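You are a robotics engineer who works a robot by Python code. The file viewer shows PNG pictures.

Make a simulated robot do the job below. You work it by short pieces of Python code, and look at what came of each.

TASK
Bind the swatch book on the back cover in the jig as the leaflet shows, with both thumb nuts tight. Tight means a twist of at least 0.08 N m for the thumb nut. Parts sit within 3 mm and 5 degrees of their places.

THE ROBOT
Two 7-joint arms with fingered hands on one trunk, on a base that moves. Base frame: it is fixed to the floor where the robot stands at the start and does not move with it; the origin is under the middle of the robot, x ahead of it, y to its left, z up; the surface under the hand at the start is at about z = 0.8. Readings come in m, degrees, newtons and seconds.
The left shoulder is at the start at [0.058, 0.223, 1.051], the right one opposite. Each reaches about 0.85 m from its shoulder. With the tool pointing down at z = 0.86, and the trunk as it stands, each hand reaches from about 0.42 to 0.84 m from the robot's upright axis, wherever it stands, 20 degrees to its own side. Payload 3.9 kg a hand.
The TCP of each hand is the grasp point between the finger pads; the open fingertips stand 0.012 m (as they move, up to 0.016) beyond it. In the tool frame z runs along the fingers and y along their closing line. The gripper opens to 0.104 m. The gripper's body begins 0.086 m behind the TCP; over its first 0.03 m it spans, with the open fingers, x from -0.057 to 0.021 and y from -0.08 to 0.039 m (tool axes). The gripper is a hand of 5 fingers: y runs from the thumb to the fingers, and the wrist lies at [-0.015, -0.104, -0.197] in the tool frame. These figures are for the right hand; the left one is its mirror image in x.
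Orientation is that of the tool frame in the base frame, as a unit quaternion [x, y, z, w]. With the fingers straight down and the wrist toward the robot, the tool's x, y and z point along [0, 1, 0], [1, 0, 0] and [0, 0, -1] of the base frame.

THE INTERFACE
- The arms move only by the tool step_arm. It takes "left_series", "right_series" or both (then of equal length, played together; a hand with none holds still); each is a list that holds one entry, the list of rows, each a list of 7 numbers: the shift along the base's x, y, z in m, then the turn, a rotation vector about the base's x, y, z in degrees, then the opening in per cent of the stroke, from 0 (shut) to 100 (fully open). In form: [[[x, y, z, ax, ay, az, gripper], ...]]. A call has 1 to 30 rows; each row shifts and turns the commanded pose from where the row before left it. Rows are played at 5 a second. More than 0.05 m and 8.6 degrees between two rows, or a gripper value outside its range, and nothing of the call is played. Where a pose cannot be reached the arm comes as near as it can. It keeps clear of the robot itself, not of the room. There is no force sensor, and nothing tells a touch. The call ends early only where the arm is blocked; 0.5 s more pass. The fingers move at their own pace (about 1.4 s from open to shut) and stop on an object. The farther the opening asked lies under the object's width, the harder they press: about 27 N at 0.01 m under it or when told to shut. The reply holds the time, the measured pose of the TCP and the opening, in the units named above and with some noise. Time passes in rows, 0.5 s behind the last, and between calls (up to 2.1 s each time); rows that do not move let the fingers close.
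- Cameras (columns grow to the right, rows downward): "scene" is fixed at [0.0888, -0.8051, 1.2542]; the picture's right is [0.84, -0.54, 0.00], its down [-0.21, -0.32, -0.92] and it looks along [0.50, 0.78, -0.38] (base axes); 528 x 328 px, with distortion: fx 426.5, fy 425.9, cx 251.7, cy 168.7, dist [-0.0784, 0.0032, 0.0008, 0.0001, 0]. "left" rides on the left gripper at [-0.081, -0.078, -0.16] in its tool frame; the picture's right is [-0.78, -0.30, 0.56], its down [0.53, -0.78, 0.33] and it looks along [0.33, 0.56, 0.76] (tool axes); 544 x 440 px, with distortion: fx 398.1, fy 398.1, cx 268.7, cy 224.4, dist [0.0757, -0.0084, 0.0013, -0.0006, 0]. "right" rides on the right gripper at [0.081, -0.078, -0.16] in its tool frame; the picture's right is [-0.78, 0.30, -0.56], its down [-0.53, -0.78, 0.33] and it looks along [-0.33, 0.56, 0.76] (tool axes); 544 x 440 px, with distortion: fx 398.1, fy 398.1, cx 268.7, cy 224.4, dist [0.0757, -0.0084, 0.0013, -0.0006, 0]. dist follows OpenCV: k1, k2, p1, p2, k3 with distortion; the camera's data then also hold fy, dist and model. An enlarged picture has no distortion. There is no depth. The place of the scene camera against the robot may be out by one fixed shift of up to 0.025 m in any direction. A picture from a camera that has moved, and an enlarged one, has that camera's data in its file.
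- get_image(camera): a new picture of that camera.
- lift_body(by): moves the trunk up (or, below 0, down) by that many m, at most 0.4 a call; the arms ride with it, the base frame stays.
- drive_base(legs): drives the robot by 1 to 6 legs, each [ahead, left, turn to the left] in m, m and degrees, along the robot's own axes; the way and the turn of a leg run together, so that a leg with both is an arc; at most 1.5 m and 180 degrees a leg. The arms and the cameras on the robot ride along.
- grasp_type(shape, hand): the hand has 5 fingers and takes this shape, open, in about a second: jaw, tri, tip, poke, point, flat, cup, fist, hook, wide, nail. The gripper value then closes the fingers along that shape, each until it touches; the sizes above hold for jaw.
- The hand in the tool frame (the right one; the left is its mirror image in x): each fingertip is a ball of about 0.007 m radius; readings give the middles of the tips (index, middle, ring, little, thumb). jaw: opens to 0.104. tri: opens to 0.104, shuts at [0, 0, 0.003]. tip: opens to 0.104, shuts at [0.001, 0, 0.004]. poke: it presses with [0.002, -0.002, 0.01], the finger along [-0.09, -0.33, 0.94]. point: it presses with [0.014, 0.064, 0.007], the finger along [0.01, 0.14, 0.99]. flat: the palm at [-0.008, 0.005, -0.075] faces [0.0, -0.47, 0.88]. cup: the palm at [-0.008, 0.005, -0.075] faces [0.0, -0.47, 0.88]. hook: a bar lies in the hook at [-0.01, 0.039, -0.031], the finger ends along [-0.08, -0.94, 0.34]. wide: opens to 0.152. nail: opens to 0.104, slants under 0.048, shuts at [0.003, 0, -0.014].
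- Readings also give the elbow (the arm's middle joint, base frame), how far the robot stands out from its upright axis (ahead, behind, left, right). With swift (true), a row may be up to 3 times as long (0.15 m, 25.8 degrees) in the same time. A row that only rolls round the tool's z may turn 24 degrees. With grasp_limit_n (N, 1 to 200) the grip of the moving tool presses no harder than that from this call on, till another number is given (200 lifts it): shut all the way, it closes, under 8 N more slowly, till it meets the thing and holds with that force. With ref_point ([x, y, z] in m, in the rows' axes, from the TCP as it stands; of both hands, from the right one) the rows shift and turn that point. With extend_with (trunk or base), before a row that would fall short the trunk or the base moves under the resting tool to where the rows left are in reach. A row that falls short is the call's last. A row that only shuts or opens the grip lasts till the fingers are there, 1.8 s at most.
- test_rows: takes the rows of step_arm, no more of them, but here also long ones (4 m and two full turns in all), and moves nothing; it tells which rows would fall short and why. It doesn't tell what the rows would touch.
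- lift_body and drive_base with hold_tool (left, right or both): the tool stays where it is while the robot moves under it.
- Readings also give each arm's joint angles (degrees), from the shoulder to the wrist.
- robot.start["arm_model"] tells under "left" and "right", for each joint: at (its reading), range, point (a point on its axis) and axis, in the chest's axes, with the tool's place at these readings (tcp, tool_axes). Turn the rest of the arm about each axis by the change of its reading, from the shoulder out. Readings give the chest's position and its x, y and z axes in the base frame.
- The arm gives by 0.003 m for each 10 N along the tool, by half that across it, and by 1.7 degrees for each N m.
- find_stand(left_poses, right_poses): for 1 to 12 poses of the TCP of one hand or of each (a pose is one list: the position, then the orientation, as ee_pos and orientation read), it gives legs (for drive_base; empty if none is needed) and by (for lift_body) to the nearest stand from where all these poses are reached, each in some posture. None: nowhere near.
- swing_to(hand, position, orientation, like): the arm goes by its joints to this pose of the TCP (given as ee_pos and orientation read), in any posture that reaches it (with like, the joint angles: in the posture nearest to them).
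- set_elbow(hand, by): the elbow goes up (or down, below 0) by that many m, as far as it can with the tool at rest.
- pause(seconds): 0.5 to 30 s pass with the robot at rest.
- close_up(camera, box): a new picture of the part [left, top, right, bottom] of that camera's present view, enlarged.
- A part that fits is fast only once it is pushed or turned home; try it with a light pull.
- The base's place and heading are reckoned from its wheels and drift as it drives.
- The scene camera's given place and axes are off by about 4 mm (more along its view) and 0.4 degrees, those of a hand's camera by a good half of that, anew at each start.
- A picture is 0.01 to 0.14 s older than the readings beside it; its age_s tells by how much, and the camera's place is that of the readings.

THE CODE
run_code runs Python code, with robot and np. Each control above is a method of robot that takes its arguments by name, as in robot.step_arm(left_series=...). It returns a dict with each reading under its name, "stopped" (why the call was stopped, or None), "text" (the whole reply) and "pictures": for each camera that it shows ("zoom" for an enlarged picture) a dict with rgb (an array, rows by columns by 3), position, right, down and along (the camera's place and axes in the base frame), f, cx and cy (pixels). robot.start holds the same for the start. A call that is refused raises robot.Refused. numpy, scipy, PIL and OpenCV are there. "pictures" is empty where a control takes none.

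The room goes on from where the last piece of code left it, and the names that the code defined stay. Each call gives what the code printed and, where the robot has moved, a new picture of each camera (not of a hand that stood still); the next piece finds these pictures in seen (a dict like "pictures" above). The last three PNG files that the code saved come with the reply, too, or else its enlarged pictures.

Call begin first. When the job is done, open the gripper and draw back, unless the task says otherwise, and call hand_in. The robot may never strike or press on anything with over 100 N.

Request:
begin()

```text
The code runs in /workdir/runs/start0.
clock: 0.0
left_ee_pos: [0.5033, -0.0168, 1.0576]
left_orientation: [0.707, 0.707, 0.001, -0.001]
left_opening: 0.1034
left_shape: jaw
left_fingertips: [[-0.0063, 0.0579, 0.0029], [0.0108, 0.0586, 0.0038], [0.0277, 0.0602, -0.0008], [0.0432, 0.0571, -0.019], [0.0001, -0.0596, 0.0013]]
left_joint angles: [105.3, 8.9, -58.2, 95.2, 58.2, -115.2, 70.2]
left_elbow: [0.3825, 0.2558, 1.092]
right_ee_pos: [0.3818, -0.4078, 1.032]
right_orientation: [0.707, 0.708, 0.0, -0.001]
right_opening: 0.1036
right_shape: jaw
right_fingertips: [[0.0062, 0.0582, 0.0027], [-0.0109, 0.0586, 0.0039], [-0.0284, 0.0583, 0.0001], [-0.0435, 0.0562, -0.0189], [0.0009, -0.0589, 0.0016]]
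right_joint angles: [23.2, 86.1, 28.5, 120.8, 89.5, -96.2, 29.1]
right_elbow: [0.0781, -0.5503, 1.0463]
trunk travel left (down, up): [-0.175, 0.216]
robot x, y, heading: [0.0003, 0.0014, 0.2]
stands out: [0.58, 0.424, 0.322, 0.62]
chest position: [0.0192, -0.0016, 1.0568]
chest axes: [[0.9858, 0.0003, -0.1678], [0.0, 1.0, 0.002], [0.1678, -0.002, 0.9858]]
at 0 s; pictures: scene, right, left
```

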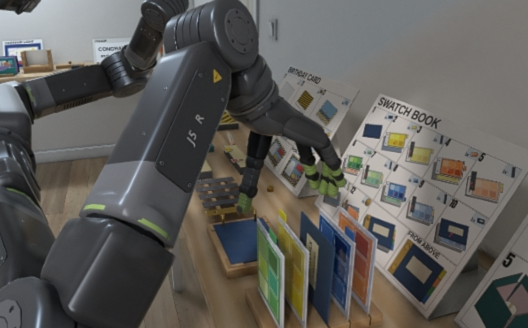

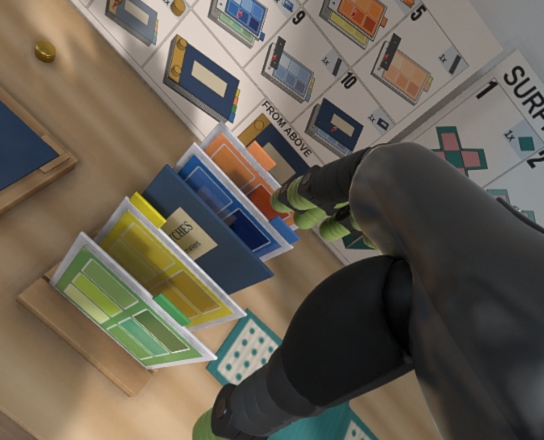

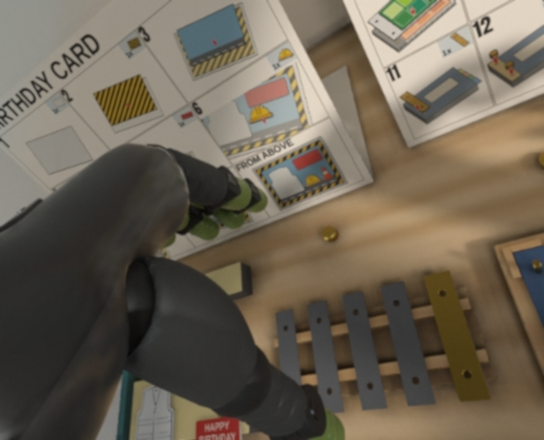

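```python
import json
print(robot.start.keys())
print(json.dumps(robot.start['arm_model'],indent=0) if isinstance(robot.start['arm_model'],dict) else robot.start['arm_model'])
r=robot.close_up(camera='scene',box=[320,90,528,320])
print(r['text'])
print(r['pictures']['zoom'].keys(), r['pictures']['zoom']['rgb'].shape)
```

```text
dict_keys(['stopped', 'text', 'clock', 'left_ee_pos', 'left_orientation', 'left_opening', 'left_shape', 'left_fingertips', 'left_joint angles', 'left_elbow', 'right_ee_pos', 'right_orientation', 'right_opening', 'right_shape', 'right_fingertips', 'right_joint angles', 'right_elbow', 'trunk travel left (down, up)', 'robot x, y, heading', 'stands out', 'chest position', 'chest axes', 'pictures', 'arm_model'])
{
"left": {
"at": [
105.28,
8.91,
-58.24,
95.19,
58.21,
-115.21,
70.16
],
"range": [
[
-66.0,
170.0
],
[
-23.0,
147.0
],
[
-147.0,
147.0
],
[
2.0,
144.0
],
[
-164.0,
164.0
],
[
-115.0,
115.0
],
[
-172.0,
172.0
]
],
"point": [
[
0.0386,
0.1557,
0.0001
],
[
0.0386,
0.2252,
0.0
],
[
0.1322,
0.2404,
0.0257
],
[
0.3504,
0.2592,
0.0965
],
[
0.3598,
0.1786,
0.1528
],
[
0.3395,
0.0039,
0.2594
],
[
0.3795,
0.0038,
0.2217
]
],
"axis": [
[
-0.0003,
-1.0,
0.002
],
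[
-0.2649,
0.002,
0.9643
],
[
-0.9527,
-0.1551,
-0.2614
],
[
0.3036,
-0.5217,
-0.7973
],
[
0.0989,
0.8495,
-0.5182
],
[
-0.6455,
-0.3416,
-0.6831
],
[
-0.7274,
0.002,
0.6863
]
],
"slides": [
false,
false,
false,
false,
false,
false,
false
],
"tcp": [
0.4756,
-0.0116,
0.0825
],
"tool_axes": [
[
-0.0002,
1.0,
-0.0031
],
[
0.9858,
0.0007,
0.1679
],
[
0.1679,
-0.003,
-0.9858
]
]
},
"right": {
"at": [
23.2,
86.15,
28.52,
120.85,
89.51,
-96.18,
29.1
],
"range": [
[
-66.0,
170.0
],
[
-23.0,
147.0
],
[
-147.0,
147.0
],
[
2.0,
144.0
],
[
-164.0,
164.0
],
[
-115.0,
115.0
],
[
-172.0,
172.0
]
],
"point": [
[
0.0385,
-0.1514,
0.0008
],
[
0.0384,
-0.2209,
0.0009
],
[
0.041,
-0.319,
-0.005
],
[
0.0594,
-0.5484,
-0.003
],
[
0.1163,
-0.5189,
0.0722
],
[
0.2228,
-0.4191,
0.2171
],
[
0.2628,
-0.4193,
0.1793
]
],
"axis": [
[
-0.0003,
-1.0,
0.002
],
[
-0.9186,
-0.0005,
-0.3951
],
[
0.0262,
-0.9979,
-0.0597
],
[
-0.785,
-0.0575,
0.6168
],
[
0.518,
0.4853,
0.7044
],
[
0.3331,
-0.8729,
0.3564
],
[
0.7275,
-0.0025,
-0.6861
]
],
"slides": [
false,
false,
false,
false,
false,
false,
false
],
"tcp": [
0.359,
-0.4047,
0.0402
],
"tool_axes": [
[
0.0006,
1.0,
-0.003
],
[
0.9858,
-0.0001,
0.1682
],
[
0.1682,
-0.003,
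-0.9858
]
]
}
}
1.37 times; it has an f, cx and cy of its own
dict_keys(['position', 'right', 'down', 'along', 'f', 'cx', 'cy', 'age_s', 'rgb']) (328, 528, 3)
at 0 s; pictures: 002_zoom.png
```

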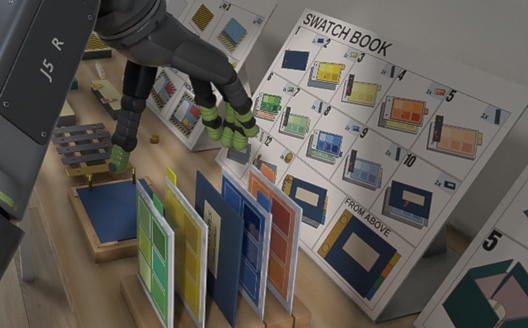

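```python
from PIL import Image
import cv2
from scipy.spatial.transform import Rotation as Rot
def save(p,name,scale=1):
    im=Image.fromarray(p['rgb'] if isinstance(p,dict) else p)
    if scale!=1: im=im.resize((int(im.width*scale),int(im.height*scale)),Image.LANCZOS)
    im.save(name)
def zoom(cam,box,name=None,scale=1):
    p=robot.close_up(camera=cam,box=[int(b) for b in box])['pictures']['zoom']
    if name: save(p,name,scale)
    return p
a=zoom('scene',[345,105,440,175]);b=zoom('scene',[430,125,528,205]);c=zoom('scene',[330,150,425,220]);d=zoom('scene',[400,180,500,260]);e=zoom('scene',[350,200,460,305]);f=zoom('scene',[175,140,290,280])
def tile(ps,n,name):
    ims=[p['rgb'] if isinstance(p,dict) else p for p in ps]
    h=max(i.shape[0] for i in ims);w=max(i.shape[1] for i in ims)
    rows=(len(ims)+n-1)//n
    out=np.zeros((h*rows,w*n,3),np.uint8)
    for k,i in enumerate(ims):
        out[(k//n)*h:(k//n)*h+i.shape[0],(k%n)*w:(k%n)*w+i.shape[1]]=i
    Image.fromarray(out).save(name)
tile([a,b,c,d,e,f],2,'t.png')
```

```text
at 0 s; pictures: t.png
```

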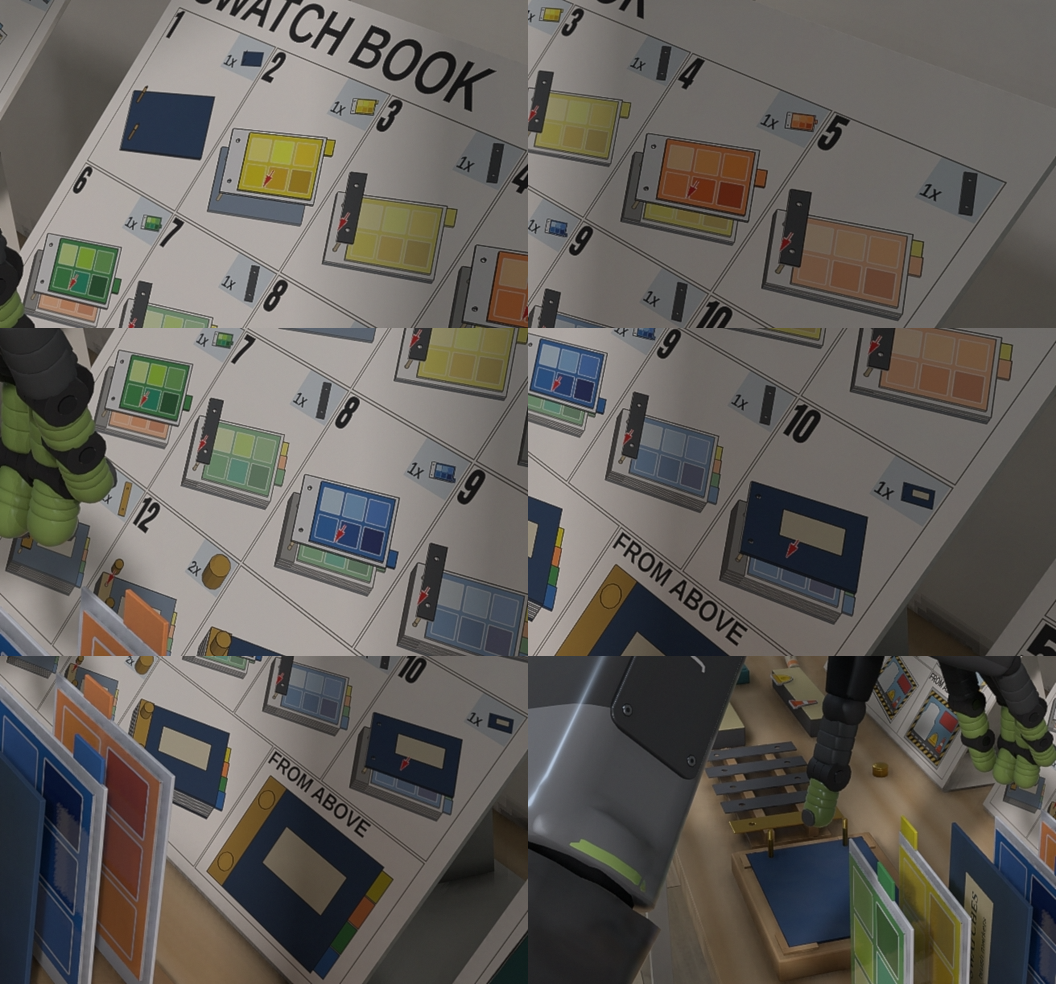

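```python
np.set_printoptions(precision=4,suppress=True,linewidth=160)
print({k:(v if k!='rgb' else v.shape) for k,v in robot.start['pictures']['right'].items()})
print({k:(v if k!='rgb' else v.shape) for k,v in robot.start['pictures']['scene'].items()})
def camK(p):
    K=np.array([[p['f'],0,p['cx']],[0,p.get('fy',p['f']),p['cy']],[0,0,1.]])
    return K,np.array(p.get('dist',[0,0,0,0,0]),float)
def camR(p):
    M=np.array([p['right'],p['down'],p['along']],float).T
    U,_,Vt=np.linalg.svd(M);return U@Vt
def ray(p,u,v):
    K,d=camK(p)
    n=cv2.undistortPoints(np.array([[[u,v]]],float),K,d)[0,0]
    w=camR(p)@np.array([n[0],n[1],1.]);return np.array(p['position'],float),w/np.linalg.norm(w)
def onz(p,u,v,z):
    o,w=ray(p,u,v);return o+w*(z-o[2])/w[2]
def proj(p,X):
    K,d=camK(p);X=np.atleast_2d(np.array(X,float))
    Xc=(X-np.array(p['position']))@camR(p)
    return cv2.projectPoints(Xc.reshape(-1,1,3),np.zeros(3),np.zeros(3),K,d)[0].reshape(-1,2)
def tri(obs):
    A=np.zeros((3,3));b=np.zeros(3);rs=[]
    for p,u,v in obs:
        o,w=ray(p,u,v);M=np.eye(3)-np.outer(w,w);A+=M;b+=M@o;rs.append((o,M))
    X=np.linalg.solve(A,b);return X,[round(float(np.linalg.norm(M@(X-o))),4) for o,M in rs]
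P=robot.start['pictures']
for n,(c,u,v) in dict(nutR=('right',45,50),nutL=('left',330,234),nutRL=('left',541,160),brass1=('left',443,293),brass2=('left',466,374),sp1=('left',287,325),post=('left',537,266),jigc=('right',76,160),rack=('right',18,298),rack2=('right',132,396)).items():
    print(n,onz(P[c],u,v,0.81))
print(tri([(P['right'],45,50),(P['left'],543,160)]))
print(tri([(P['scene'],269,188),(P['left'],330,234)]))
```

```text
{'position': array([ 0.3038, -0.3286,  1.1939]), 'right': array([ 0.299 , -0.776 ,  0.5554]), 'down': array([-0.7755, -0.5367, -0.3324]), 'along': array([ 0.556 , -0.3313, -0.7622]), 'f': 398.1, 'cx': 268.7, 'cy': 224.4, 'fy': 398.1, 'dist': array([ 0.0757, -0.0084,  0.0013, -0.0006,  0.    ]), 'model': 'radial', 'age_s': 0.048, 'rgb': (440, 544, 3)}
{'position': array([ 0.0888, -0.8051,  1.2542]), 'right': array([ 0.8406, -0.5417,  0.    ]), 'down': array([-0.2074, -0.3219, -0.9238]), 'along': array([ 0.5004,  0.7765, -0.383 ]), 'f': 426.5, 'cx': 251.7, 'cy': 168.7, 'fy': 425.9, 'dist': array([-0.0784,  0.0032,  0.0008,  0.0001,  0.    ]), 'model': 'radial', 'age_s': 0.119, 'rgb': (328, 528, 3)}
nutR [ 0.6044 -0.1963  0.81  ]
nutL [0.6612 0.0133 0.81  ]
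nutRL [ 0.6095 -0.1954  0.81  ]
brass1 [ 0.5413 -0.0608  0.81  ]
brass2 [ 0.4726 -0.0408  0.81  ]
sp1 [0.5891 0.1074 0.81  ]
post [ 0.527  -0.1376  0.81  ]
jigc [ 0.5158 -0.2802  0.81  ]
rack [ 0.3814 -0.3132  0.81  ]
rack2 [ 0.3493 -0.4333  0.81  ]
(array([ 0.6078, -0.1961,  0.8081]), [0.0016, 0.0016])
(array([0.6771, 0.0218, 0.7797]), [0.0014, 0.0014])
at 0 s; pictures: none, as the robot has not moved
```

```python
S={'st':robot.start}
CMD={}
def upd(r):
    if 'left_ee_pos' in r or 'right_ee_pos' in r:
        d=dict(S['st']); d.update({k:v for k,v in r.items() if k!='pictures'}); S['st']=d
    return r
def pose(h):
    s=S['st'];return np.array(s[h+'_ee_pos'],float),Rot.from_quat(s[h+'_orientation']).as_matrix()
R0=np.array([[0,1,0],[1,0,0],[0,0,-1.]]).T
def rv(ax,deg):
    ax=np.array(ax,float);return Rot.from_rotvec(ax/np.linalg.norm(ax)*np.radians(deg)).as_matrix()
def Rx(d):return rv([1,0,0],d)
def Ry(d):return rv([0,1,0],d)
def Rz(d):return rv([0,0,1],d)
GR={'left':100,'right':100}
def mkrows(p0,Ra,p1,Rb,g,step=0.03,ang=7,n=None):
    dp=np.array(p1)-p0; w=np.degrees(Rot.from_matrix(Rb@Ra.T).as_rotvec())
    if n is None: n=max(1,int(np.ceil(max(np.linalg.norm(dp)/step,np.linalg.norm(w)/ang))))
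    return [[*map(float,dp/n),*map(float,w/n),float(g)] for _ in range(n)]
AM=robot.start['arm_model']
def fk(h,q,chest=None):
    m=AM[h];T=np.eye(4);pts=[]
    for i in range(7):
        a=np.array(m['axis'][i]);p=np.array(m['point'][i]);R=rv(a,q[i]-m['at'][i])
        pts.append(T[:3,:3]@p+T[:3,3])
        Ti=np.eye(4);Ti[:3,:3]=R;Ti[:3,3]=p-R@p;T=T@Ti
    p=T[:3,:3]@np.array(m['tcp'])+T[:3,3];R=T[:3,:3]@np.array(m['tool_axes']).T
    s=S['st']; cp,cR=(np.array(s['chest position']),np.array(s['chest axes']).T) if chest is None else chest
    return cR@p+cp,cR@R,np.array(pts)@cR.T+cp
for h in ['left','right']:
    p,R,pts=fk(h,S['st'][h+'_joint angles']);print(p,R,pts,sep='\n')
from scipy.optimize import least_squares
def ik(h,p,R,q0=None,chest=None,w0=0.00002):
    q0=np.array(S['st'][h+'_joint angles'] if q0 is None else q0,float)
    rg=np.array(AM[h]['range']);q0=np.clip(q0,rg[:,0]+.5,rg[:,1]-.5)
    def f(q):
        a,b,_=fk(h,q,chest);U,_,Vt=np.linalg.svd(b@R.T)
        return np.r_[a-p,0.2*Rot.from_matrix(U@Vt).as_rotvec(),w0*(q-q0)]
    r=least_squares(f,q0,bounds=(rg[:,0],rg[:,1]))
    return r.x,float(np.linalg.norm(r.fun[:6]))
CAM={'right':(np.array([0.081,-0.078,-0.16]),),'left':(np.array([-0.081,-0.078,-0.16]),)}
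for h in ['left','right']:
    p,R=pose(h);pc=robot.start['pictures'][h]
    CAM[h]=(R.T@(np.array(pc['position'])-p),R.T@camR(pc));print(CAM[h])
r=robot.test_rows(right_series=[[[0,0,0.05,0,0,0,100]]]);print(r)
```

```text
[ 0.5018 -0.0134  1.0587]
[[-0.0009  1.      0.0009]
 [ 1.      0.0008 -0.0022]
 [-0.0022  0.0009 -1.    ]]
[[0.0573 0.1541 1.0507]
 [0.0573 0.2236 1.0508]
 [0.1538 0.2388 1.0605]
 [0.3808 0.2575 1.0938]
 [0.3995 0.1768 1.1476]
 [0.3972 0.0019 1.2559]
 [0.4303 0.0019 1.212 ]]
[ 0.3799 -0.4064  1.0352]
[[ 0.0007  1.     -0.0002]
 [ 1.     -0.0008  0.0002]
 [ 0.0001 -0.0002 -1.    ]]
[[ 0.0573 -0.153   1.0508]
 [ 0.0572 -0.2225  1.0508]
 [ 0.0588 -0.3206  1.0443]
 [ 0.0773 -0.55    1.0425]
 [ 0.1461 -0.5207  1.1072]
 [ 0.2755 -0.4214  1.2324]
 [ 0.3085 -0.4215  1.1884]]
(array([-0.0781, -0.0758, -0.1605]), array([[-0.7788,  0.5319,  0.3325],
       [-0.295 , -0.7783,  0.5542],
       [ 0.5536,  0.3335,  0.7631]]))
(array([ 0.0795, -0.0781, -0.1617]), array([[-0.7756, -0.5361, -0.3332],
       [ 0.2971, -0.7758,  0.5566],
       [-0.5569,  0.3328,  0.761 ]]))
{'stopped': None, 'text': 'every row is in reach\nright fingertips at the last pose, as now bent (base frame): [[0.439, -0.402, 1.082], [0.44, -0.419, 1.081], [0.44, -0.436, 1.085], [0.438, -0.451, 1.104], [0.322, -0.408, 1.083]]', 'every row is in reach': '', 'right fingertips at the last pose, as now bent (base frame)': [[0.439, -0.402, 1.082], [0.44, -0.419, 1.081], [0.44, -0.436, 1.085], [0.438, -0.451, 1.104], [0.322, -0.408, 1.083]], 'pictures': {}}
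at 0 s; pictures: scene
```

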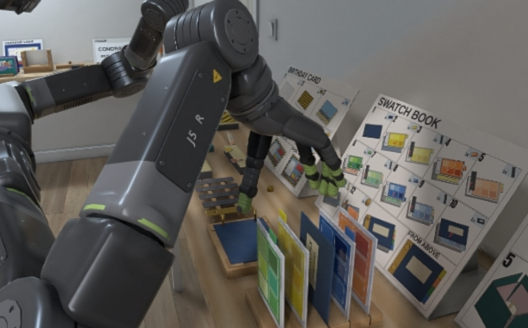

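```python
def step(h,rows,**kw):
    r=None
    for i in range(0,len(rows),30):
        r=upd(robot.step_arm(**{h+'_series':[rows[i:i+30]]},**kw))
        GR[h]=rows[min(i+29,len(rows)-1)][6]
        if r['stopped']: print('STOPPED',r['stopped']);break
    return r
def go(h,p=None,R=None,g=None,step_=0.03,ang=7,n=None,verbose=True,**kw):
    p0,Ra=CMD.get(h) or pose(h)
    p=p0 if p is None else np.array(p,float);R=Ra if R is None else R
    g=GR[h] if g is None else g
    r=step(h,mkrows(p0,Ra,p,R,g,step_,ang,n),**kw)
    CMD[h]=(p.copy(),R.copy())
    if r['stopped']: CMD.pop(h,None)
    a,b=pose(h)
    if verbose: print(h,'at',a,'err',(a-p).round(4),np.degrees(Rot.from_matrix(b@R.T).as_rotvec()).round(1),'open',S['st'][h+'_opening'],'q',S['st'][h+'_joint angles'])
    return r
def img(c):
    return robot.get_image(camera=c)['pictures'][c]
r=go('left',[0.46,0.10,1.03],R0)
print(r['text'])
r=go('right',[0.40,-0.20,1.02],R0)
```

```text
left at [0.458  0.1029 1.0293] err [-0.002   0.0029 -0.0007] [0.2 0.  0. ] open 0.1037 q [114.3, 36.7, -72.3, 118.0, 76.4, -101.6, 77.1]
clock: 2.2
left_ee_pos: [0.458, 0.1029, 1.0293]
left_orientation: [0.707, 0.707, 0.001, -0.001]
left_opening: 0.1037
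left_shape: jaw
left_fingertips: [[-0.0063, 0.0579, 0.0029], [0.0108, 0.0586, 0.0038], [0.0277, 0.0602, -0.0008], [0.0432, 0.0571, -0.019], [0.0001, -0.0596, 0.0013]]
left_joint angles: [114.3, 36.7, -72.3, 118.0, 76.4, -101.6, 77.1]
left_elbow: [0.3187, 0.4062, 1.1313]
right_ee_pos: [0.3819, -0.4078, 1.032]
right_orientation: [0.707, 0.708, 0.0, -0.001]
right_opening: 0.1036
right_shape: jaw
right_fingertips: [[0.0062, 0.0582, 0.0027], [-0.0109, 0.0586, 0.0039], [-0.0284, 0.0583, 0.0001], [-0.0435, 0.0562, -0.0189], [0.0009, -0.0589, 0.0016]]
right_joint angles: [22.8, 85.4, 28.1, 120.9, 88.8, -96.1, 28.9]
right_elbow: [0.0763, -0.5491, 1.0446]
left joints allow a turn about the tool's z of: [210.0, -130.0]
trunk travel left (down, up): [-0.175, 0.216]
robot x, y, heading: [0.0003, 0.0014, 0.2]
stands out: [0.535, 0.423, 0.473, 0.619]
chest position: [0.018, -0.0017, 1.0609]
chest axes: [[0.9868, 0.0002, -0.1621], [0.0, 1.0, 0.0013], [0.1621, -0.0012, 0.9868]]
right at [ 0.3996 -0.1985  1.0232] err [-0.0004  0.0015  0.0032] [0.1 0.1 0.1] open 0.1037 q [-1.5, 132.9, 39.0, 132.5, 100.3, -59.6, 70.1]
at 5 s; pictures: scene, right, left
```

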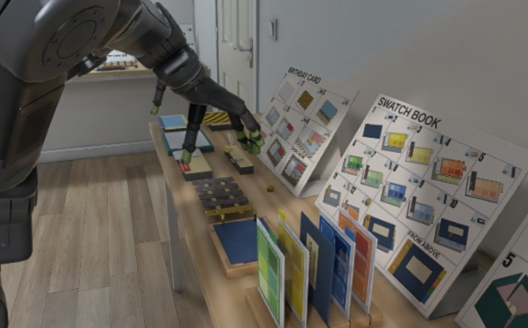

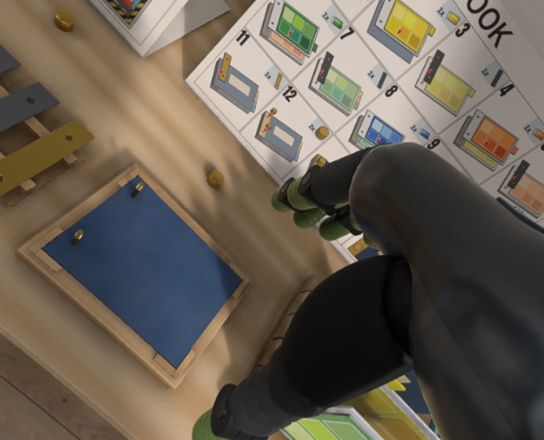

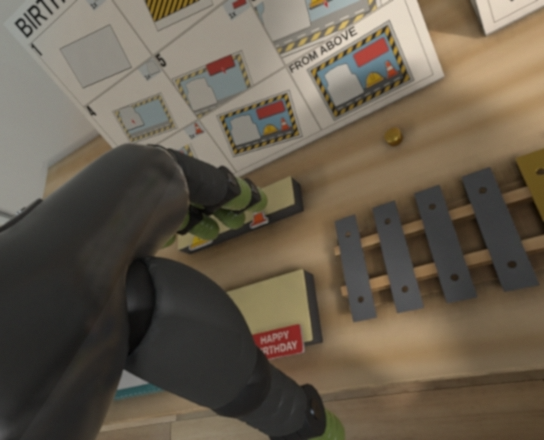

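```python
V1=dict(seen)
a=zoom('right',[0,140,270,400]);b=zoom('right',[180,0,400,180]);c=zoom('right',[55,165,165,255]);d=zoom('right',[350,0,544,200])
V1z=[a,b,c,d]
tile([a,b,c,d],2,'t.png')
for i in range(6):
    r=upd(robot.pause(seconds=0.5)); print(r['right_ee_pos'],r['right_orientation'],r['left_ee_pos'],r['chest position'],img('right')['position'])
```

```text
[0.3996, -0.1985, 1.0232] [0.707, 0.708, 0.0, -0.001] [0.4582, 0.1037, 1.0304] [0.0197, 0.0003, 1.0571] [ 0.321  -0.1202  1.1838]
[0.3996, -0.1985, 1.0232] [0.707, 0.708, 0.0, -0.001] [0.4582, 0.1036, 1.0304] [0.0197, 0.0002, 1.0571] [ 0.321  -0.1202  1.1838]
[0.3996, -0.1985, 1.0232] [0.707, 0.708, 0.0, -0.001] [0.4581, 0.1036, 1.0304] [0.0197, 0.0002, 1.0571] [ 0.321  -0.1203  1.1838]
[0.3996, -0.1985, 1.0232] [0.707, 0.708, 0.0, -0.001] [0.4581, 0.1036, 1.0304] [0.0197, 0.0002, 1.0571] [ 0.321  -0.1203  1.1838]
[0.3996, -0.1985, 1.0232] [0.707, 0.708, 0.0, -0.001] [0.4581, 0.1036, 1.0304] [0.0197, 0.0002, 1.0571] [ 0.321  -0.1203  1.1838]
[0.3996, -0.1985, 1.0232] [0.707, 0.708, 0.0, -0.001] [0.4581, 0.1036, 1.0304] [0.0197, 0.0002, 1.0571] [ 0.321  -0.1203  1.1838]
at 8 s; pictures: scene, t.png
```

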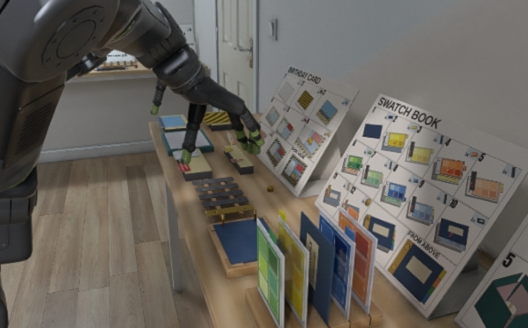

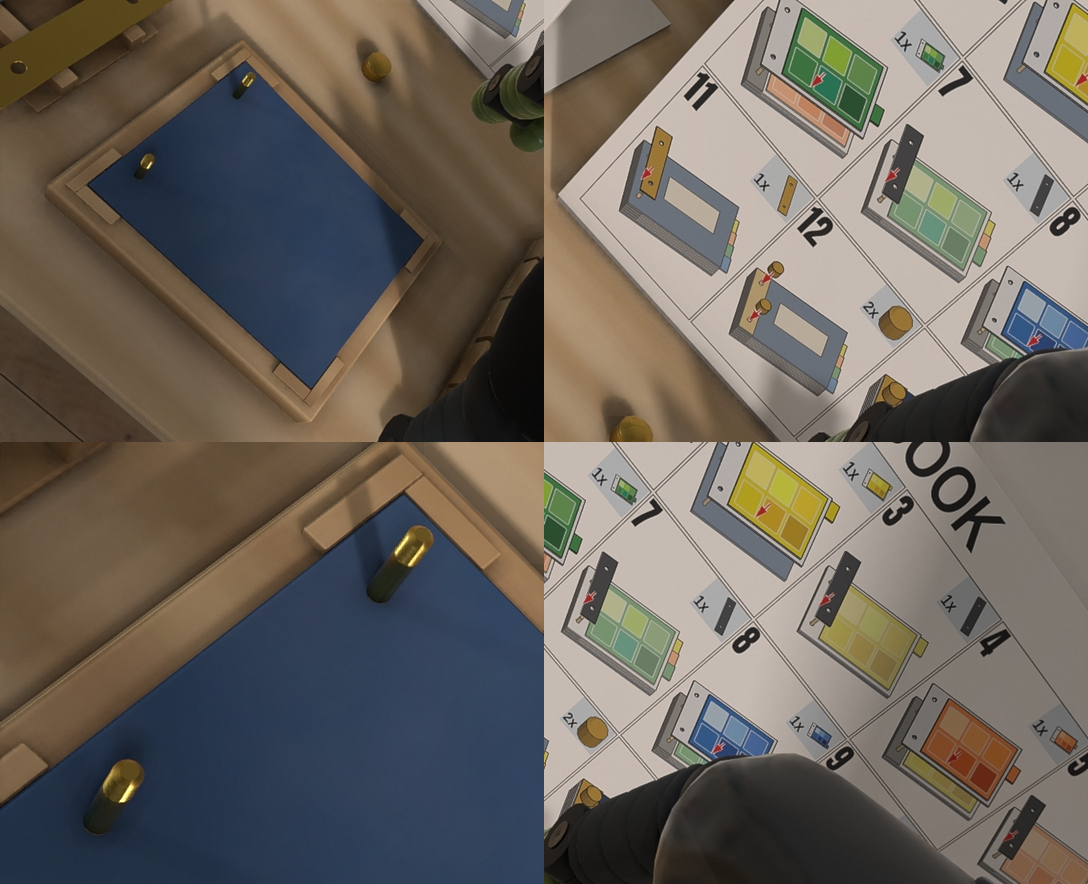

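```python
def camintool(h,pc):
    p,R=pose(h);return R.T@(np.array(pc['position'])-p),np.degrees(Rot.from_matrix((R.T@camR(pc))@CAM[h][1].T).as_rotvec())
r=go('left',[0.46,0.22,1.05],R0)
r=go('right',[0.46,-0.13,0.98],R0)
robot.pause(seconds=0.5)
V2=img('right');print(camintool('right',V2));print(camintool('left',img('left')))
print(V2['position'])
```

```text
left at [0.458  0.2229 1.0508] err [-0.002   0.0029  0.0008] [0.1 0.1 0.2] open 0.1037 q [116.2, 56.3, -68.7, 118.8, 82.1, -99.0, 59.8]
right at [ 0.4585 -0.1312  0.9832] err [-0.0015 -0.0012  0.0032] [-0.1  0.1  0.1] open 0.1037 q [-28.8, 141.4, 57.6, 123.8, 86.9, -64.5, 82.6]
(array([ 0.0795, -0.0764, -0.1605]), array([0.0367, 0.0902, 0.24  ]))
(array([-0.0813, -0.0783, -0.1599]), array([-0.0397,  0.1426,  0.0573]))
[ 0.3822 -0.0516  1.1437]
at 13 s; pictures: scene, right, left
```

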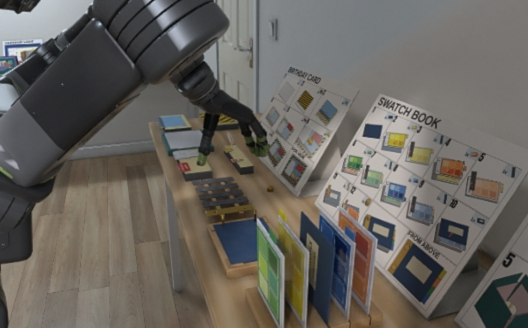

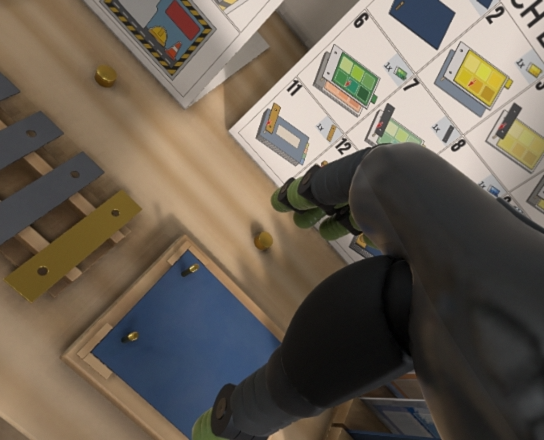

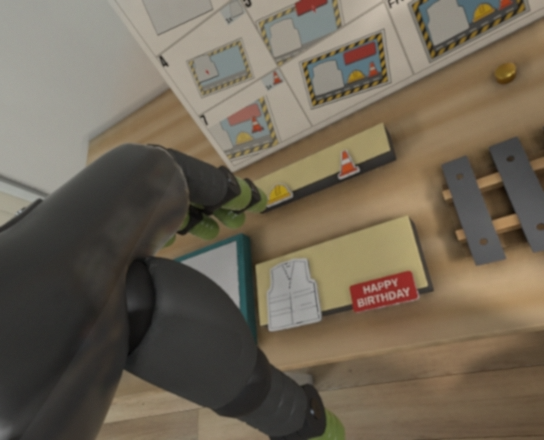

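```python
a=zoom('right',[105,245,225,355]);b=zoom('right',[0,170,160,310]);c=zoom('right',[230,210,300,270]);d=zoom('right',[70,45,140,105])
V2z=[a,b,c,d]
tile([a,b,c,d],2,'t.png')
print({k:v for k,v in a.items() if k!='rgb'})
```

```text
{'position': array([ 0.3822, -0.0516,  1.1437]), 'right': array([ 0.2961, -0.7765,  0.5562]), 'down': array([-0.778 , -0.5339, -0.3313]), 'along': array([ 0.5541, -0.3346, -0.7622]), 'f': 1612.2, 'cx': 686.5, 'cy': -82.2, 'age_s': 0.042}
at 13 s; pictures: t.png
```

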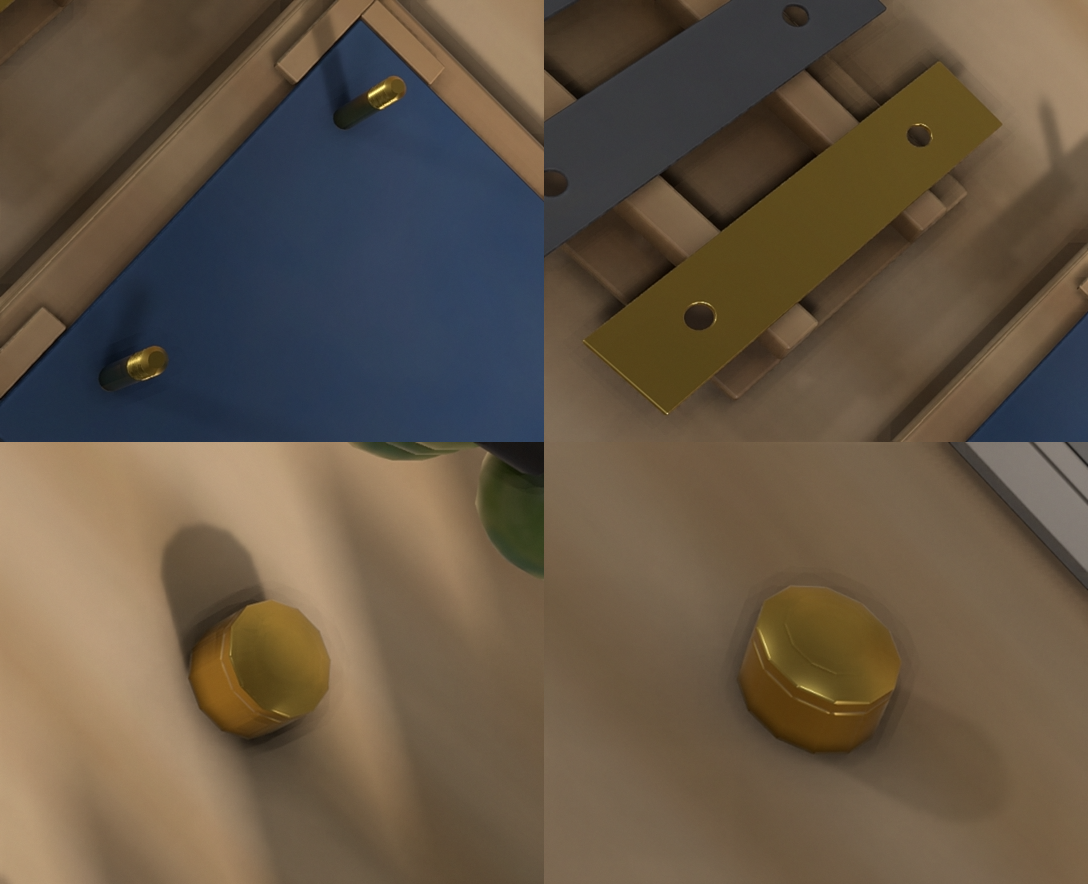

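```python
print(a['rgb'].shape)
H,W=a['rgb'].shape[:2]
A1,B1,C1,D1=V1z;A2,B2,C2,D2=V2z
print('post far base',tri([(C1,380,590-H),(A2,345,118)]))
print('post far top',tri([(C1,420,537-H),(A2,394,87)]))
print('post near base',tri([(C1,98,820-H),(A2,113,376)]))
print('post near top',tri([(C1,127,772-H),(A2,154,359)]))
X,e=tri([(C1,404,493-H),(A2,361,19)]);print('cover corner',X,e)
for uv in [(247,59),(88,185),(311,390),(423,236)]: print('cover',onz(A1,*uv,X[2]))
Xb,e=tri([(A1,18,67),(B2,700-W,315)]);print('brass hole near',Xb,e)
print('brass hole far',tri([(V1['right'],71,137),(B2,919-W,134)]))
for uv in [(584,342),(667,413),(1001,124),(940,61),(700,315),(919,134),(684,315),(716,315)]: print('brass',onz(B2,uv[0]-W,uv[1],Xb[2]))
print('nut1 top',tri([(A1,378,64),(C2,280,660-H)]))
print('nut2 top',tri([(V1['right'],64,18),(D2,828-W,642-H)]))
```

```text
(442, 544, 3)
post far base (array([ 0.5173, -0.1325,  0.8287]), [0.0001, 0.0001])
post far top (array([ 0.5178, -0.1324,  0.8532]), [0.0, 0.0])
post near base (array([ 0.4504, -0.1145,  0.8274]), [0.0002, 0.0002])
post near top (array([ 0.4503, -0.1143,  0.8534]), [0.0001, 0.0001])
cover corner [ 0.5395 -0.1262  0.8278] [0.0001, 0.0001]
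cover [ 0.5411 -0.1263  0.8278]
cover [ 0.4334 -0.0984  0.8278]
cover [ 0.3943 -0.2425  0.8278]
cover [ 0.5032 -0.2696  0.8278]
brass hole near [ 0.4696 -0.0413  0.823 ] [0.0002, 0.0002]
brass hole far (array([ 0.5381, -0.0597,  0.8219]), [0.0008, 0.0008])
brass [ 0.4534 -0.0255  0.823 ]
brass [ 0.4477 -0.0477  0.823 ]
brass [ 0.552  -0.0755  0.823 ]
brass [ 0.5585 -0.0533  0.823 ]
brass [ 0.4698 -0.0415  0.823 ]
brass [ 0.5368 -0.0592  0.823 ]
brass [ 0.4682 -0.0387  0.823 ]
brass [ 0.4714 -0.0443  0.823 ]
nut1 top (array([ 0.6   , -0.1975,  0.8187]), [0.0003, 0.0003])
nut2 top (array([0.6588, 0.015 , 0.816 ]), [0.0007, 0.0007])
at 13 s; pictures: none, as the robot has not moved
```

```python
r=go('right',[0.42,-0.25,1.06],R0)
r=go('right',[0.40,-0.46,1.05],R0)
V3=img('right');print(camintool('right',V3))
a=zoom('right',[0,40,300,300]);b=zoom('scene',[230,190,400,328])
V3z=[a,b]
tile([a,b],2,'t.png')
```

```text
right at [ 0.4198 -0.251   1.0648] err [-0.0002 -0.001   0.0048] [0.1 0.1 0.1] open 0.1037 q [-13.9, 118.4, 58.2, 123.3, 98.6, -78.2, 57.0]
right at [ 0.3999 -0.4599  1.052 ] err [-0.0001  0.0001  0.002 ] [0.1 0.1 0.1] open 0.1037 q [-3.1, 89.5, 53.4, 108.8, 90.9, -93.7, 18.5]
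(array([ 0.0801, -0.078 , -0.16  ]), array([0.0963, 0.0784, 0.177 ]))
at 17 s; pictures: scene, right, t.png
```

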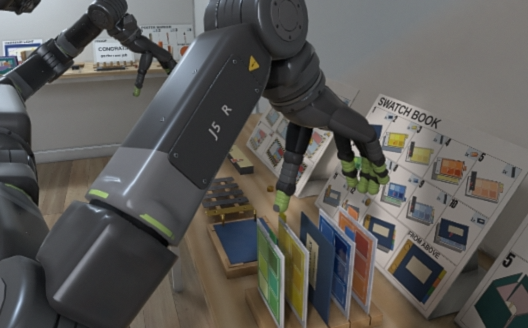

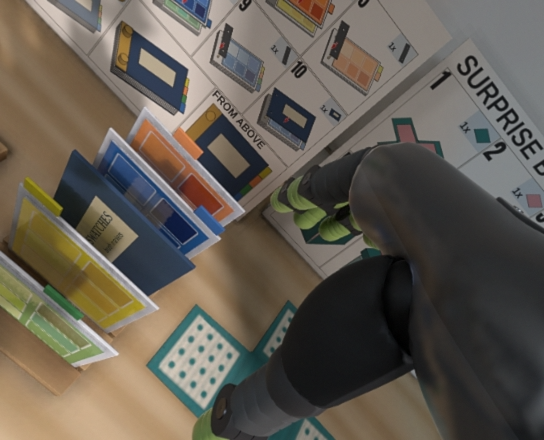

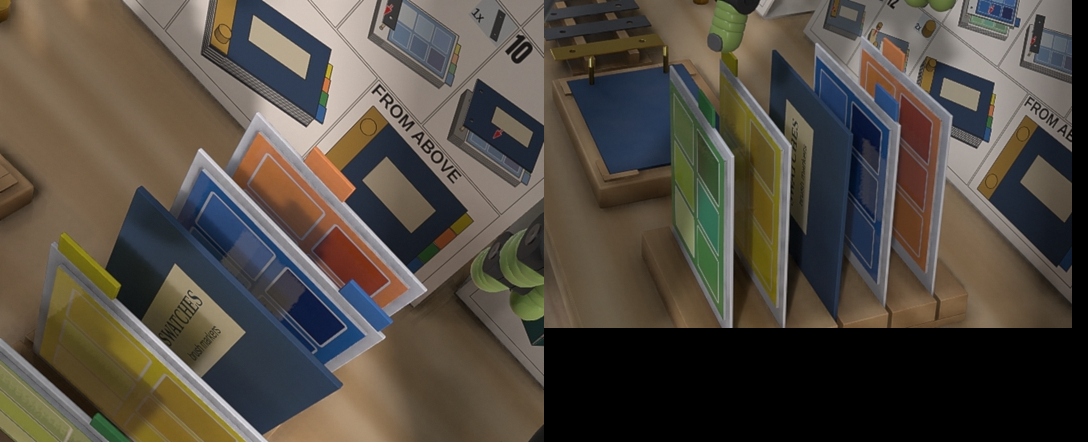

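```python
a=zoom('right',[0,230,180,410]);
V3z.append(a)
r=go('right',[0.36,-0.56,1.03],Rz(35)@R0)
V4=img('right');print(camintool('right',V4))
b=zoom('right',[0,40,300,300])
V4z=[b]
tile([a,b],2,'t.png')
```

```text
right at [ 0.3593 -0.5604  1.0327] err [-0.0007 -0.0004  0.0027] [ 0.1 -0.5  0.1] open 0.1037 q [-1.6, 83.8, 54.3, 83.3, 104.6, -103.8, -36.9]
(array([ 0.081 , -0.0786, -0.1596]), array([ 0.1034, -0.0382,  0.0752]))
at 19 s; pictures: scene, right, t.png
```

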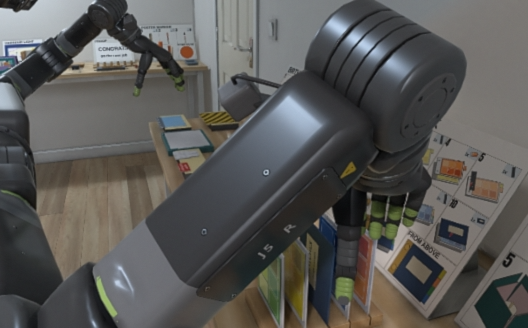

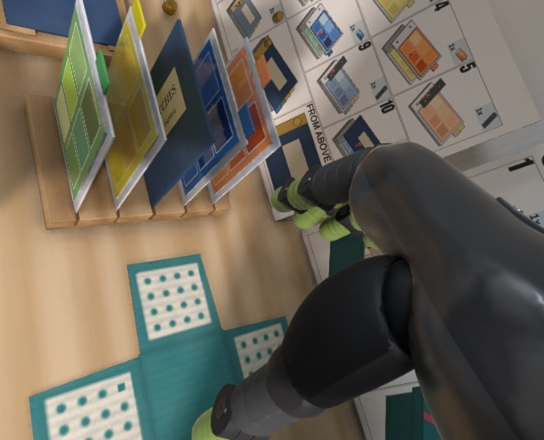

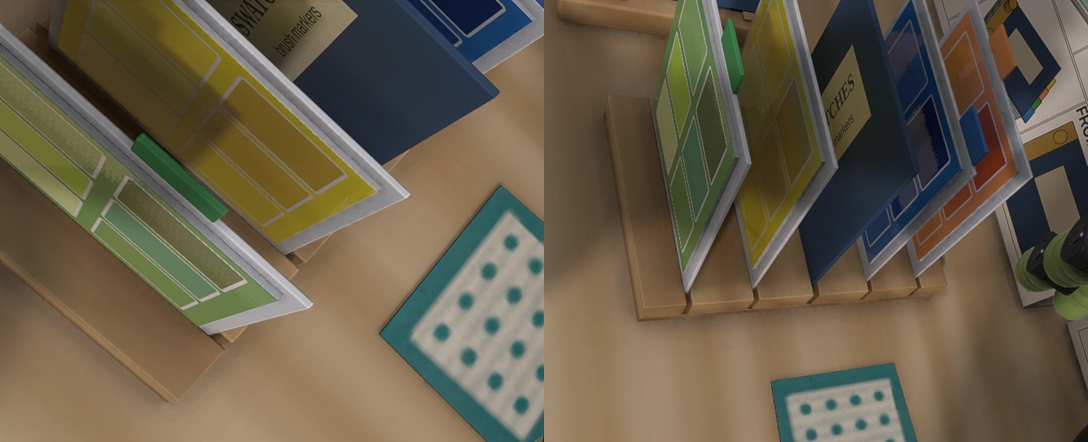

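```python
a=zoom('right',[60,90,180,190]);b=zoom('right',[55,160,175,240]);c=zoom('right',[185,100,295,190]);d=zoom('right',[60,0,180,100])
V4z+=[a,b,c,d]
tile([a,b,c,d],2,'t.png')
print(onz(V4,129,265,0.805),onz(V3,147,367,0.805),tri([(V4,128,265),(V3,147,367)]),tri([(V4,201,254),(V3,196,305)]))
```

```text
[ 0.3971 -0.4928  0.805 ] [ 0.3962 -0.4914  0.805 ] (array([ 0.3967, -0.4921,  0.8032]), [0.0002, 0.0002]) (array([ 0.4745, -0.5124,  0.801 ]), [0.0009, 0.0009])
at 19 s; pictures: t.png
```

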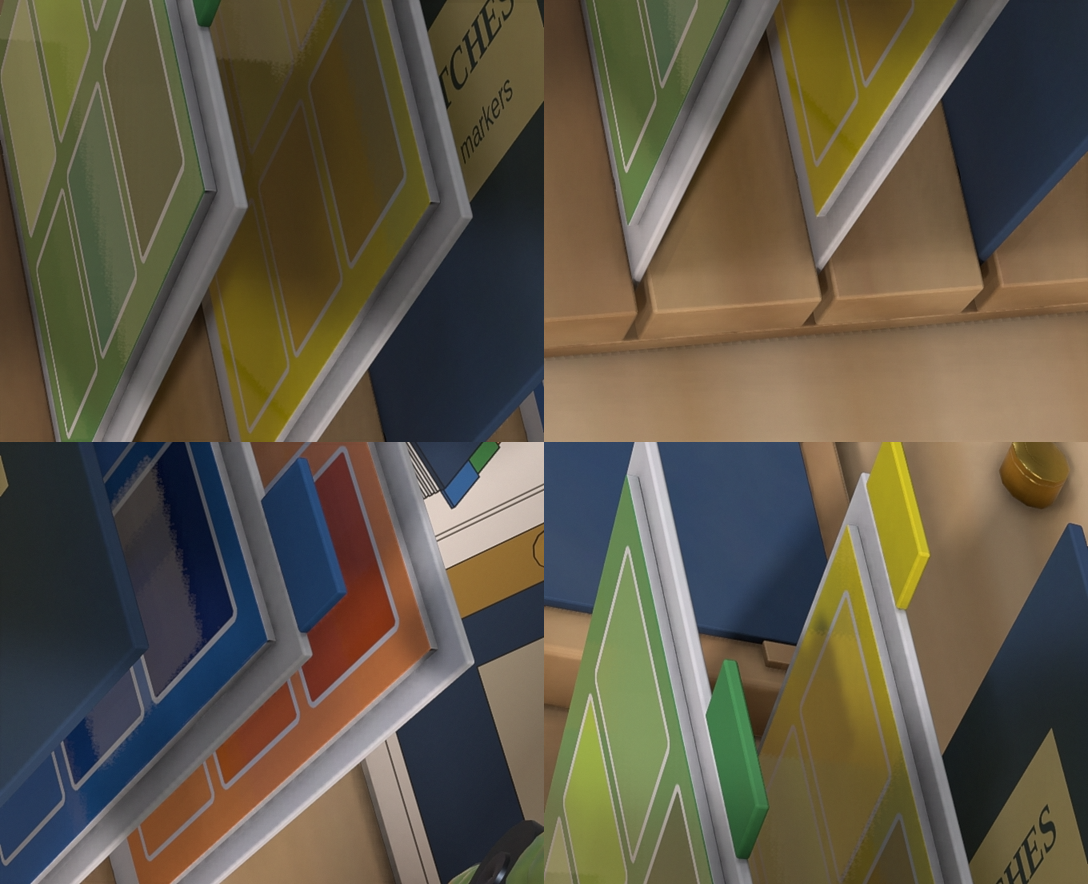

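```python
TH=-15.0
RT=Rz(TH)
def T(X): return (np.array(X)@RT)   # base -> table axes (u,v,z)
def B(x): return RT@np.array(x,float)
A3,_,C3=V3z;A4,Z4a,Z4b,Z4c,Z4d=V4z
def tt(n,obs):
    X,e=tri(obs);print(n,T(X),e);return X
tt('green top right back',[(C3,313,306),(Z4a,247,207)])
tt('green panel corner',[(C3,276,300),(Z4a,204,191)])
tt('yellow top right back',[(C3,409-0,195),(Z4a,472,216)])
tt('yellow panel corner',[(C3,377,194),(Z4a,429,202)])
tt('cover top right',[(C3,498,92),(Z4c,147,649-H)])
tt('blue top right',[(A3,385,337),(Z4c,312,653-H)])
tt('orange top right',[(A3,427,291),(Z4c,474,661-H)])
tt('cover top left',[(A3,139,186),(Z4d,1078-W,524-H)])
tt('yellow top left',[(A3,52,243),(Z4d,863-W,474-H)])
tt('yellow tab right',[(A3,121,287),(Z4d,929-W,554-H)])
tt('green tab right',[(C3,229,208),(Z4d,768-W,808-H)])
tt('blue top left',[(V3,109,128),(V4,213,28)])
tt('orange top left',[(V3,144,107),(V4,246,38)])
tt('rack corner',[(C3,176,401),(A4,638-W,320)])
tt('green panel bottom right',[(C3,198,324),(Z4b,628-W,224)])
tt('slot corner',[(C3,223,348),(Z4b,637-W,315)])
for n,X in dict(postfar=[0.5175,-0.1325,0.828],postnear=[0.4504,-0.1144,0.828],c1=[0.5411,-0.1263,0.8278],c2=[0.4334,-0.0984,0.8278],c3=[0.3943,-0.2425,0.8278],c4=[0.5032,-0.2696,0.8278],b1=[0.4698,-0.0415,0.823],b2=[0.5368,-0.0592,0.823],n1=[0.6,-0.1975,0.8187],n2=[0.6588,0.015,0.816]).items():print(n,T(X))
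for uv in [(287,226),(366,306),(388,213),(408,293),(436,202),(454,277),(482,190),(511,265)]:print('sp',T(onz(V1['left'],*uv,0.822)))
print('leaflet corner',T(onz(V1['right'],185,78,0.802)),T(onz(V4,275,221,0.802)),'bday',T(onz(V1['right'],143,56,0.802)))
print('table edge',T(onz(V1['right'],0,335,0.802)),T(onz(V1['right'],120,438,0.802)))
```

```text
green top right back [ 0.467  -0.3212  0.9575] [0.0001, 0.0001]
green panel corner [ 0.464  -0.3146  0.9501] [0.0003, 0.0003]
yellow top right back [ 0.5023 -0.3208  0.9574] [0.0001, 0.0001]
yellow panel corner [ 0.4987 -0.3151  0.9514] [0.0002, 0.0002]
cover top right [ 0.5419 -0.3205  0.9561] [0.0, 0.0]
blue top right [ 0.5725 -0.3206  0.9576] [0.0001, 0.0001]
orange top right [ 0.607  -0.321   0.9582] [0.0002, 0.0002]
cover top left [ 0.5407 -0.2103  0.9572] [0.0001, 0.0001]
yellow top left [ 0.5012 -0.2107  0.957 ] [0.0005, 0.0005]
yellow tab right [ 0.5014 -0.2392  0.9715] [0.0002, 0.0002]
green tab right [ 0.4674 -0.2905  0.9697] [0.0005, 0.0005]
blue top left [ 0.5714 -0.2104  0.9573] [0.0, 0.0]
orange top left [ 0.6074 -0.2104  0.9558] [0.0003, 0.0003]
rack corner [ 0.4487 -0.3296  0.8044] [0.0014, 0.0014]
green panel bottom right [ 0.4672 -0.3145  0.8329] [0.0005, 0.0005]
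slot corner [ 0.4692 -0.3278  0.818 ] [0.0003, 0.0003]
postfar [0.5342 0.006  0.828 ]
postnear [0.4647 0.0061 0.828 ]
c1 [0.5554 0.0181 0.8278]
c2 [0.4441 0.0171 0.8278]
c3 [ 0.4436 -0.1322  0.8278]
c4 [ 0.5558 -0.1302  0.8278]
b1 [0.4645 0.0815 0.823 ]
b2 [0.5338 0.0818 0.823 ]
n1 [ 0.6307 -0.0355  0.8187]
n2 [0.6325 0.185  0.816 ]
sp [0.5692 0.323  0.822 ]
sp [0.4573 0.2481 0.822 ]
sp [0.543  0.2067 0.822 ]
sp [0.4604 0.2072 0.822 ]
sp [0.5379 0.1618 0.822 ]
sp [0.4651 0.1666 0.822 ]
sp [0.5351 0.1237 0.822 ]
sp [0.4643 0.1241 0.822 ]
leaflet corner [0.7166 0.0791 0.802 ] [ 0.7086 -0.3433  0.802 ] bday [0.6894 0.1245 0.802 ]
table edge [ 0.3857 -0.0114  0.802 ] [ 0.3839 -0.1361  0.802 ]
at 19 s; pictures: none, as the robot has not moved
```

```python
U_,V_,Z_=RT[:,0],RT[:,1],RT[:,2]
def frame(y,z):
    y=np.array(y,float);z=np.array(z,float);return np.array([np.cross(y,z),y,z]).T
R_rack=frame(U_,V_); R_flat=frame(-Z_,U_); R_jig=rv(U_,-10)@R_flat
RL_bar=frame(-V_,-Z_); RR_bar=frame(V_,-Z_)
print(T((rv(U_,-10)@(-V_))))
def chest_at(bu,bv,hd,dz=0):
    return B([bu,bv,0])+Rz(hd)@np.array([0.0192,0,1.057+dz]),Rz(hd)@Ry(9.66)
rng=np.random.default_rng(0)
def iks(h,p,R,chest=None,n=12):
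    rg=np.array(AM[h]['range']);out=[]
    for i in range(n):
        q0=rg[:,0]+(rg[:,1]-rg[:,0])*rng.uniform(.15,.85,7)
        q,e=ik(h,p,R,q0,chest,w0=1e-6)
        if e<0.002: out.append(q)
    return out
def margin(h,q):
    rg=np.array(AM[h]['range']);return np.minimum(q-rg[:,0],rg[:,1]-q).min()
ch=chest_at(-0.10,-0.10,-15)
import time;t=time.time()
for n,h,p,R in [('rack g','right',[0.467,-0.305,0.935],R_rack),('rack o','right',[0.607,-0.305,0.935],R_rack),('jig','right',[0.459,-0.11,0.87],R_jig),('bar','left',[0.5,0.25,0.823],RL_bar),('barjig','left',[0.5,0.006,0.84],RL_bar)]:
    print(n)
    for q in iks(h,B(p),R,ch,8):
        print('  ',q.round(0),round(margin(h,q)),'elbow',T(fk(h,q,ch)[2][3]).round(2))
print(time.time()-t)
```

```text
[-0.     -0.9848  0.1736]
rack g
   [ 116.   60. -138.   93.   57.   42.  123.] 9 elbow [ 0.13 -0.6   1.09]
   [  40.    5.   28.   93. -103.   87. -148.] 24 elbow [ 0.14 -0.36  0.78]
   [  32.   34.   -1.   93.  -74.   54. -149.] 23 elbow [ 0.08 -0.5   0.81]
   [-63. 120.  40.  93.  58.  43. 123.] 3 elbow [ 0.13 -0.6   1.09]
   [  32.   30.    4.   93.  -79.   59. -148.] 24 elbow [ 0.09 -0.48  0.8 ]
   [  32.   33.   -0.   93.  -75.   55. -149.] 23 elbow [ 0.08 -0.5   0.81]
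   [  34.   44.  -12.   93.  -61.   44. -155.] 17 elbow [ 0.07 -0.55  0.84]
   [  96.   66. -109.   93. -144.  -33.  -43.] 20 elbow [ 0.11 -0.61  1.04]
rack o
   [ 103.   36. -134.   49. -125.  -55.  -36.] 13 elbow [ 0.23 -0.5   1.05]
   [ 61.  21.  -3.  49. 100. -65.  13.] 44 elbow [ 0.21 -0.44  0.88]
   [  62.   27.  -18.   49.  -65.   59. -169.] 3 elbow [ 0.2  -0.46  0.89]
   [  64.   31.  -28.   49.  -54.   55. -172.] 0 elbow [ 0.2  -0.48  0.9 ]
   [  61.   18.    4.   49.  -87.   68. -166.] 6 elbow [ 0.21 -0.42  0.87]
   [ 64.   8.  27.  49.  70. -80.  12.] 31 elbow [ 0.23 -0.37  0.88]
   [  64.   31.  -28.   49.  -54.   55. -172.] 0 elbow [ 0.2  -0.48  0.9 ]
jig
   [  48.    1.  -53.  109.  -16. -103. -139.] 12 elbow [ 0.17 -0.31  0.8 ]
   [  84.   14.  -90.  109. -158.  101.   84.] 6 elbow [ 0.27 -0.38  0.97]
bar
   [-65. 147.  29.  41.  -3.  79.  71.] 0 elbow [0.23 0.3  1.11]
   [111.   8. 133.  41.  75.  96.  49.] 14 elbow [0.28 0.19 1.1 ]
   [-66. 145.  35.  41.  -7.  80.  73.] 0 elbow [0.23 0.3  1.1 ]
   [  76.   28.  -13.   41. -116.  111.   90.] 4 elbow [0.23 0.28 0.95]
   [  77.   31.  -22.   41. -108.  108.   91.] 7 elbow [0.23 0.29 0.96]
   [ 89.  41. -70.  41. -68.  93.  90.] 22 elbow [0.21 0.33 1.01]
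barjig
   [ 86.  26. -65.  63. 101. -80. -57.] 35 elbow [0.25 0.25 0.99]
   [120. -23. 138.  63.  86.  85.  58.] 0 elbow [0.25 0.01 1.14]
   [ 80.  23. -53.  63.  91. -87. -57.] 28 elbow [0.25 0.24 0.96]
   [ 81.  23. -53.  63.  92. -86. -57.] 29 elbow [0.25 0.24 0.96]
   [  73.   16.  -33.   63. -106.   97.  122.] 18 elbow [0.25 0.2  0.92]
30.247812271118164
at 19 s; pictures: none, as the robot has not moved
```

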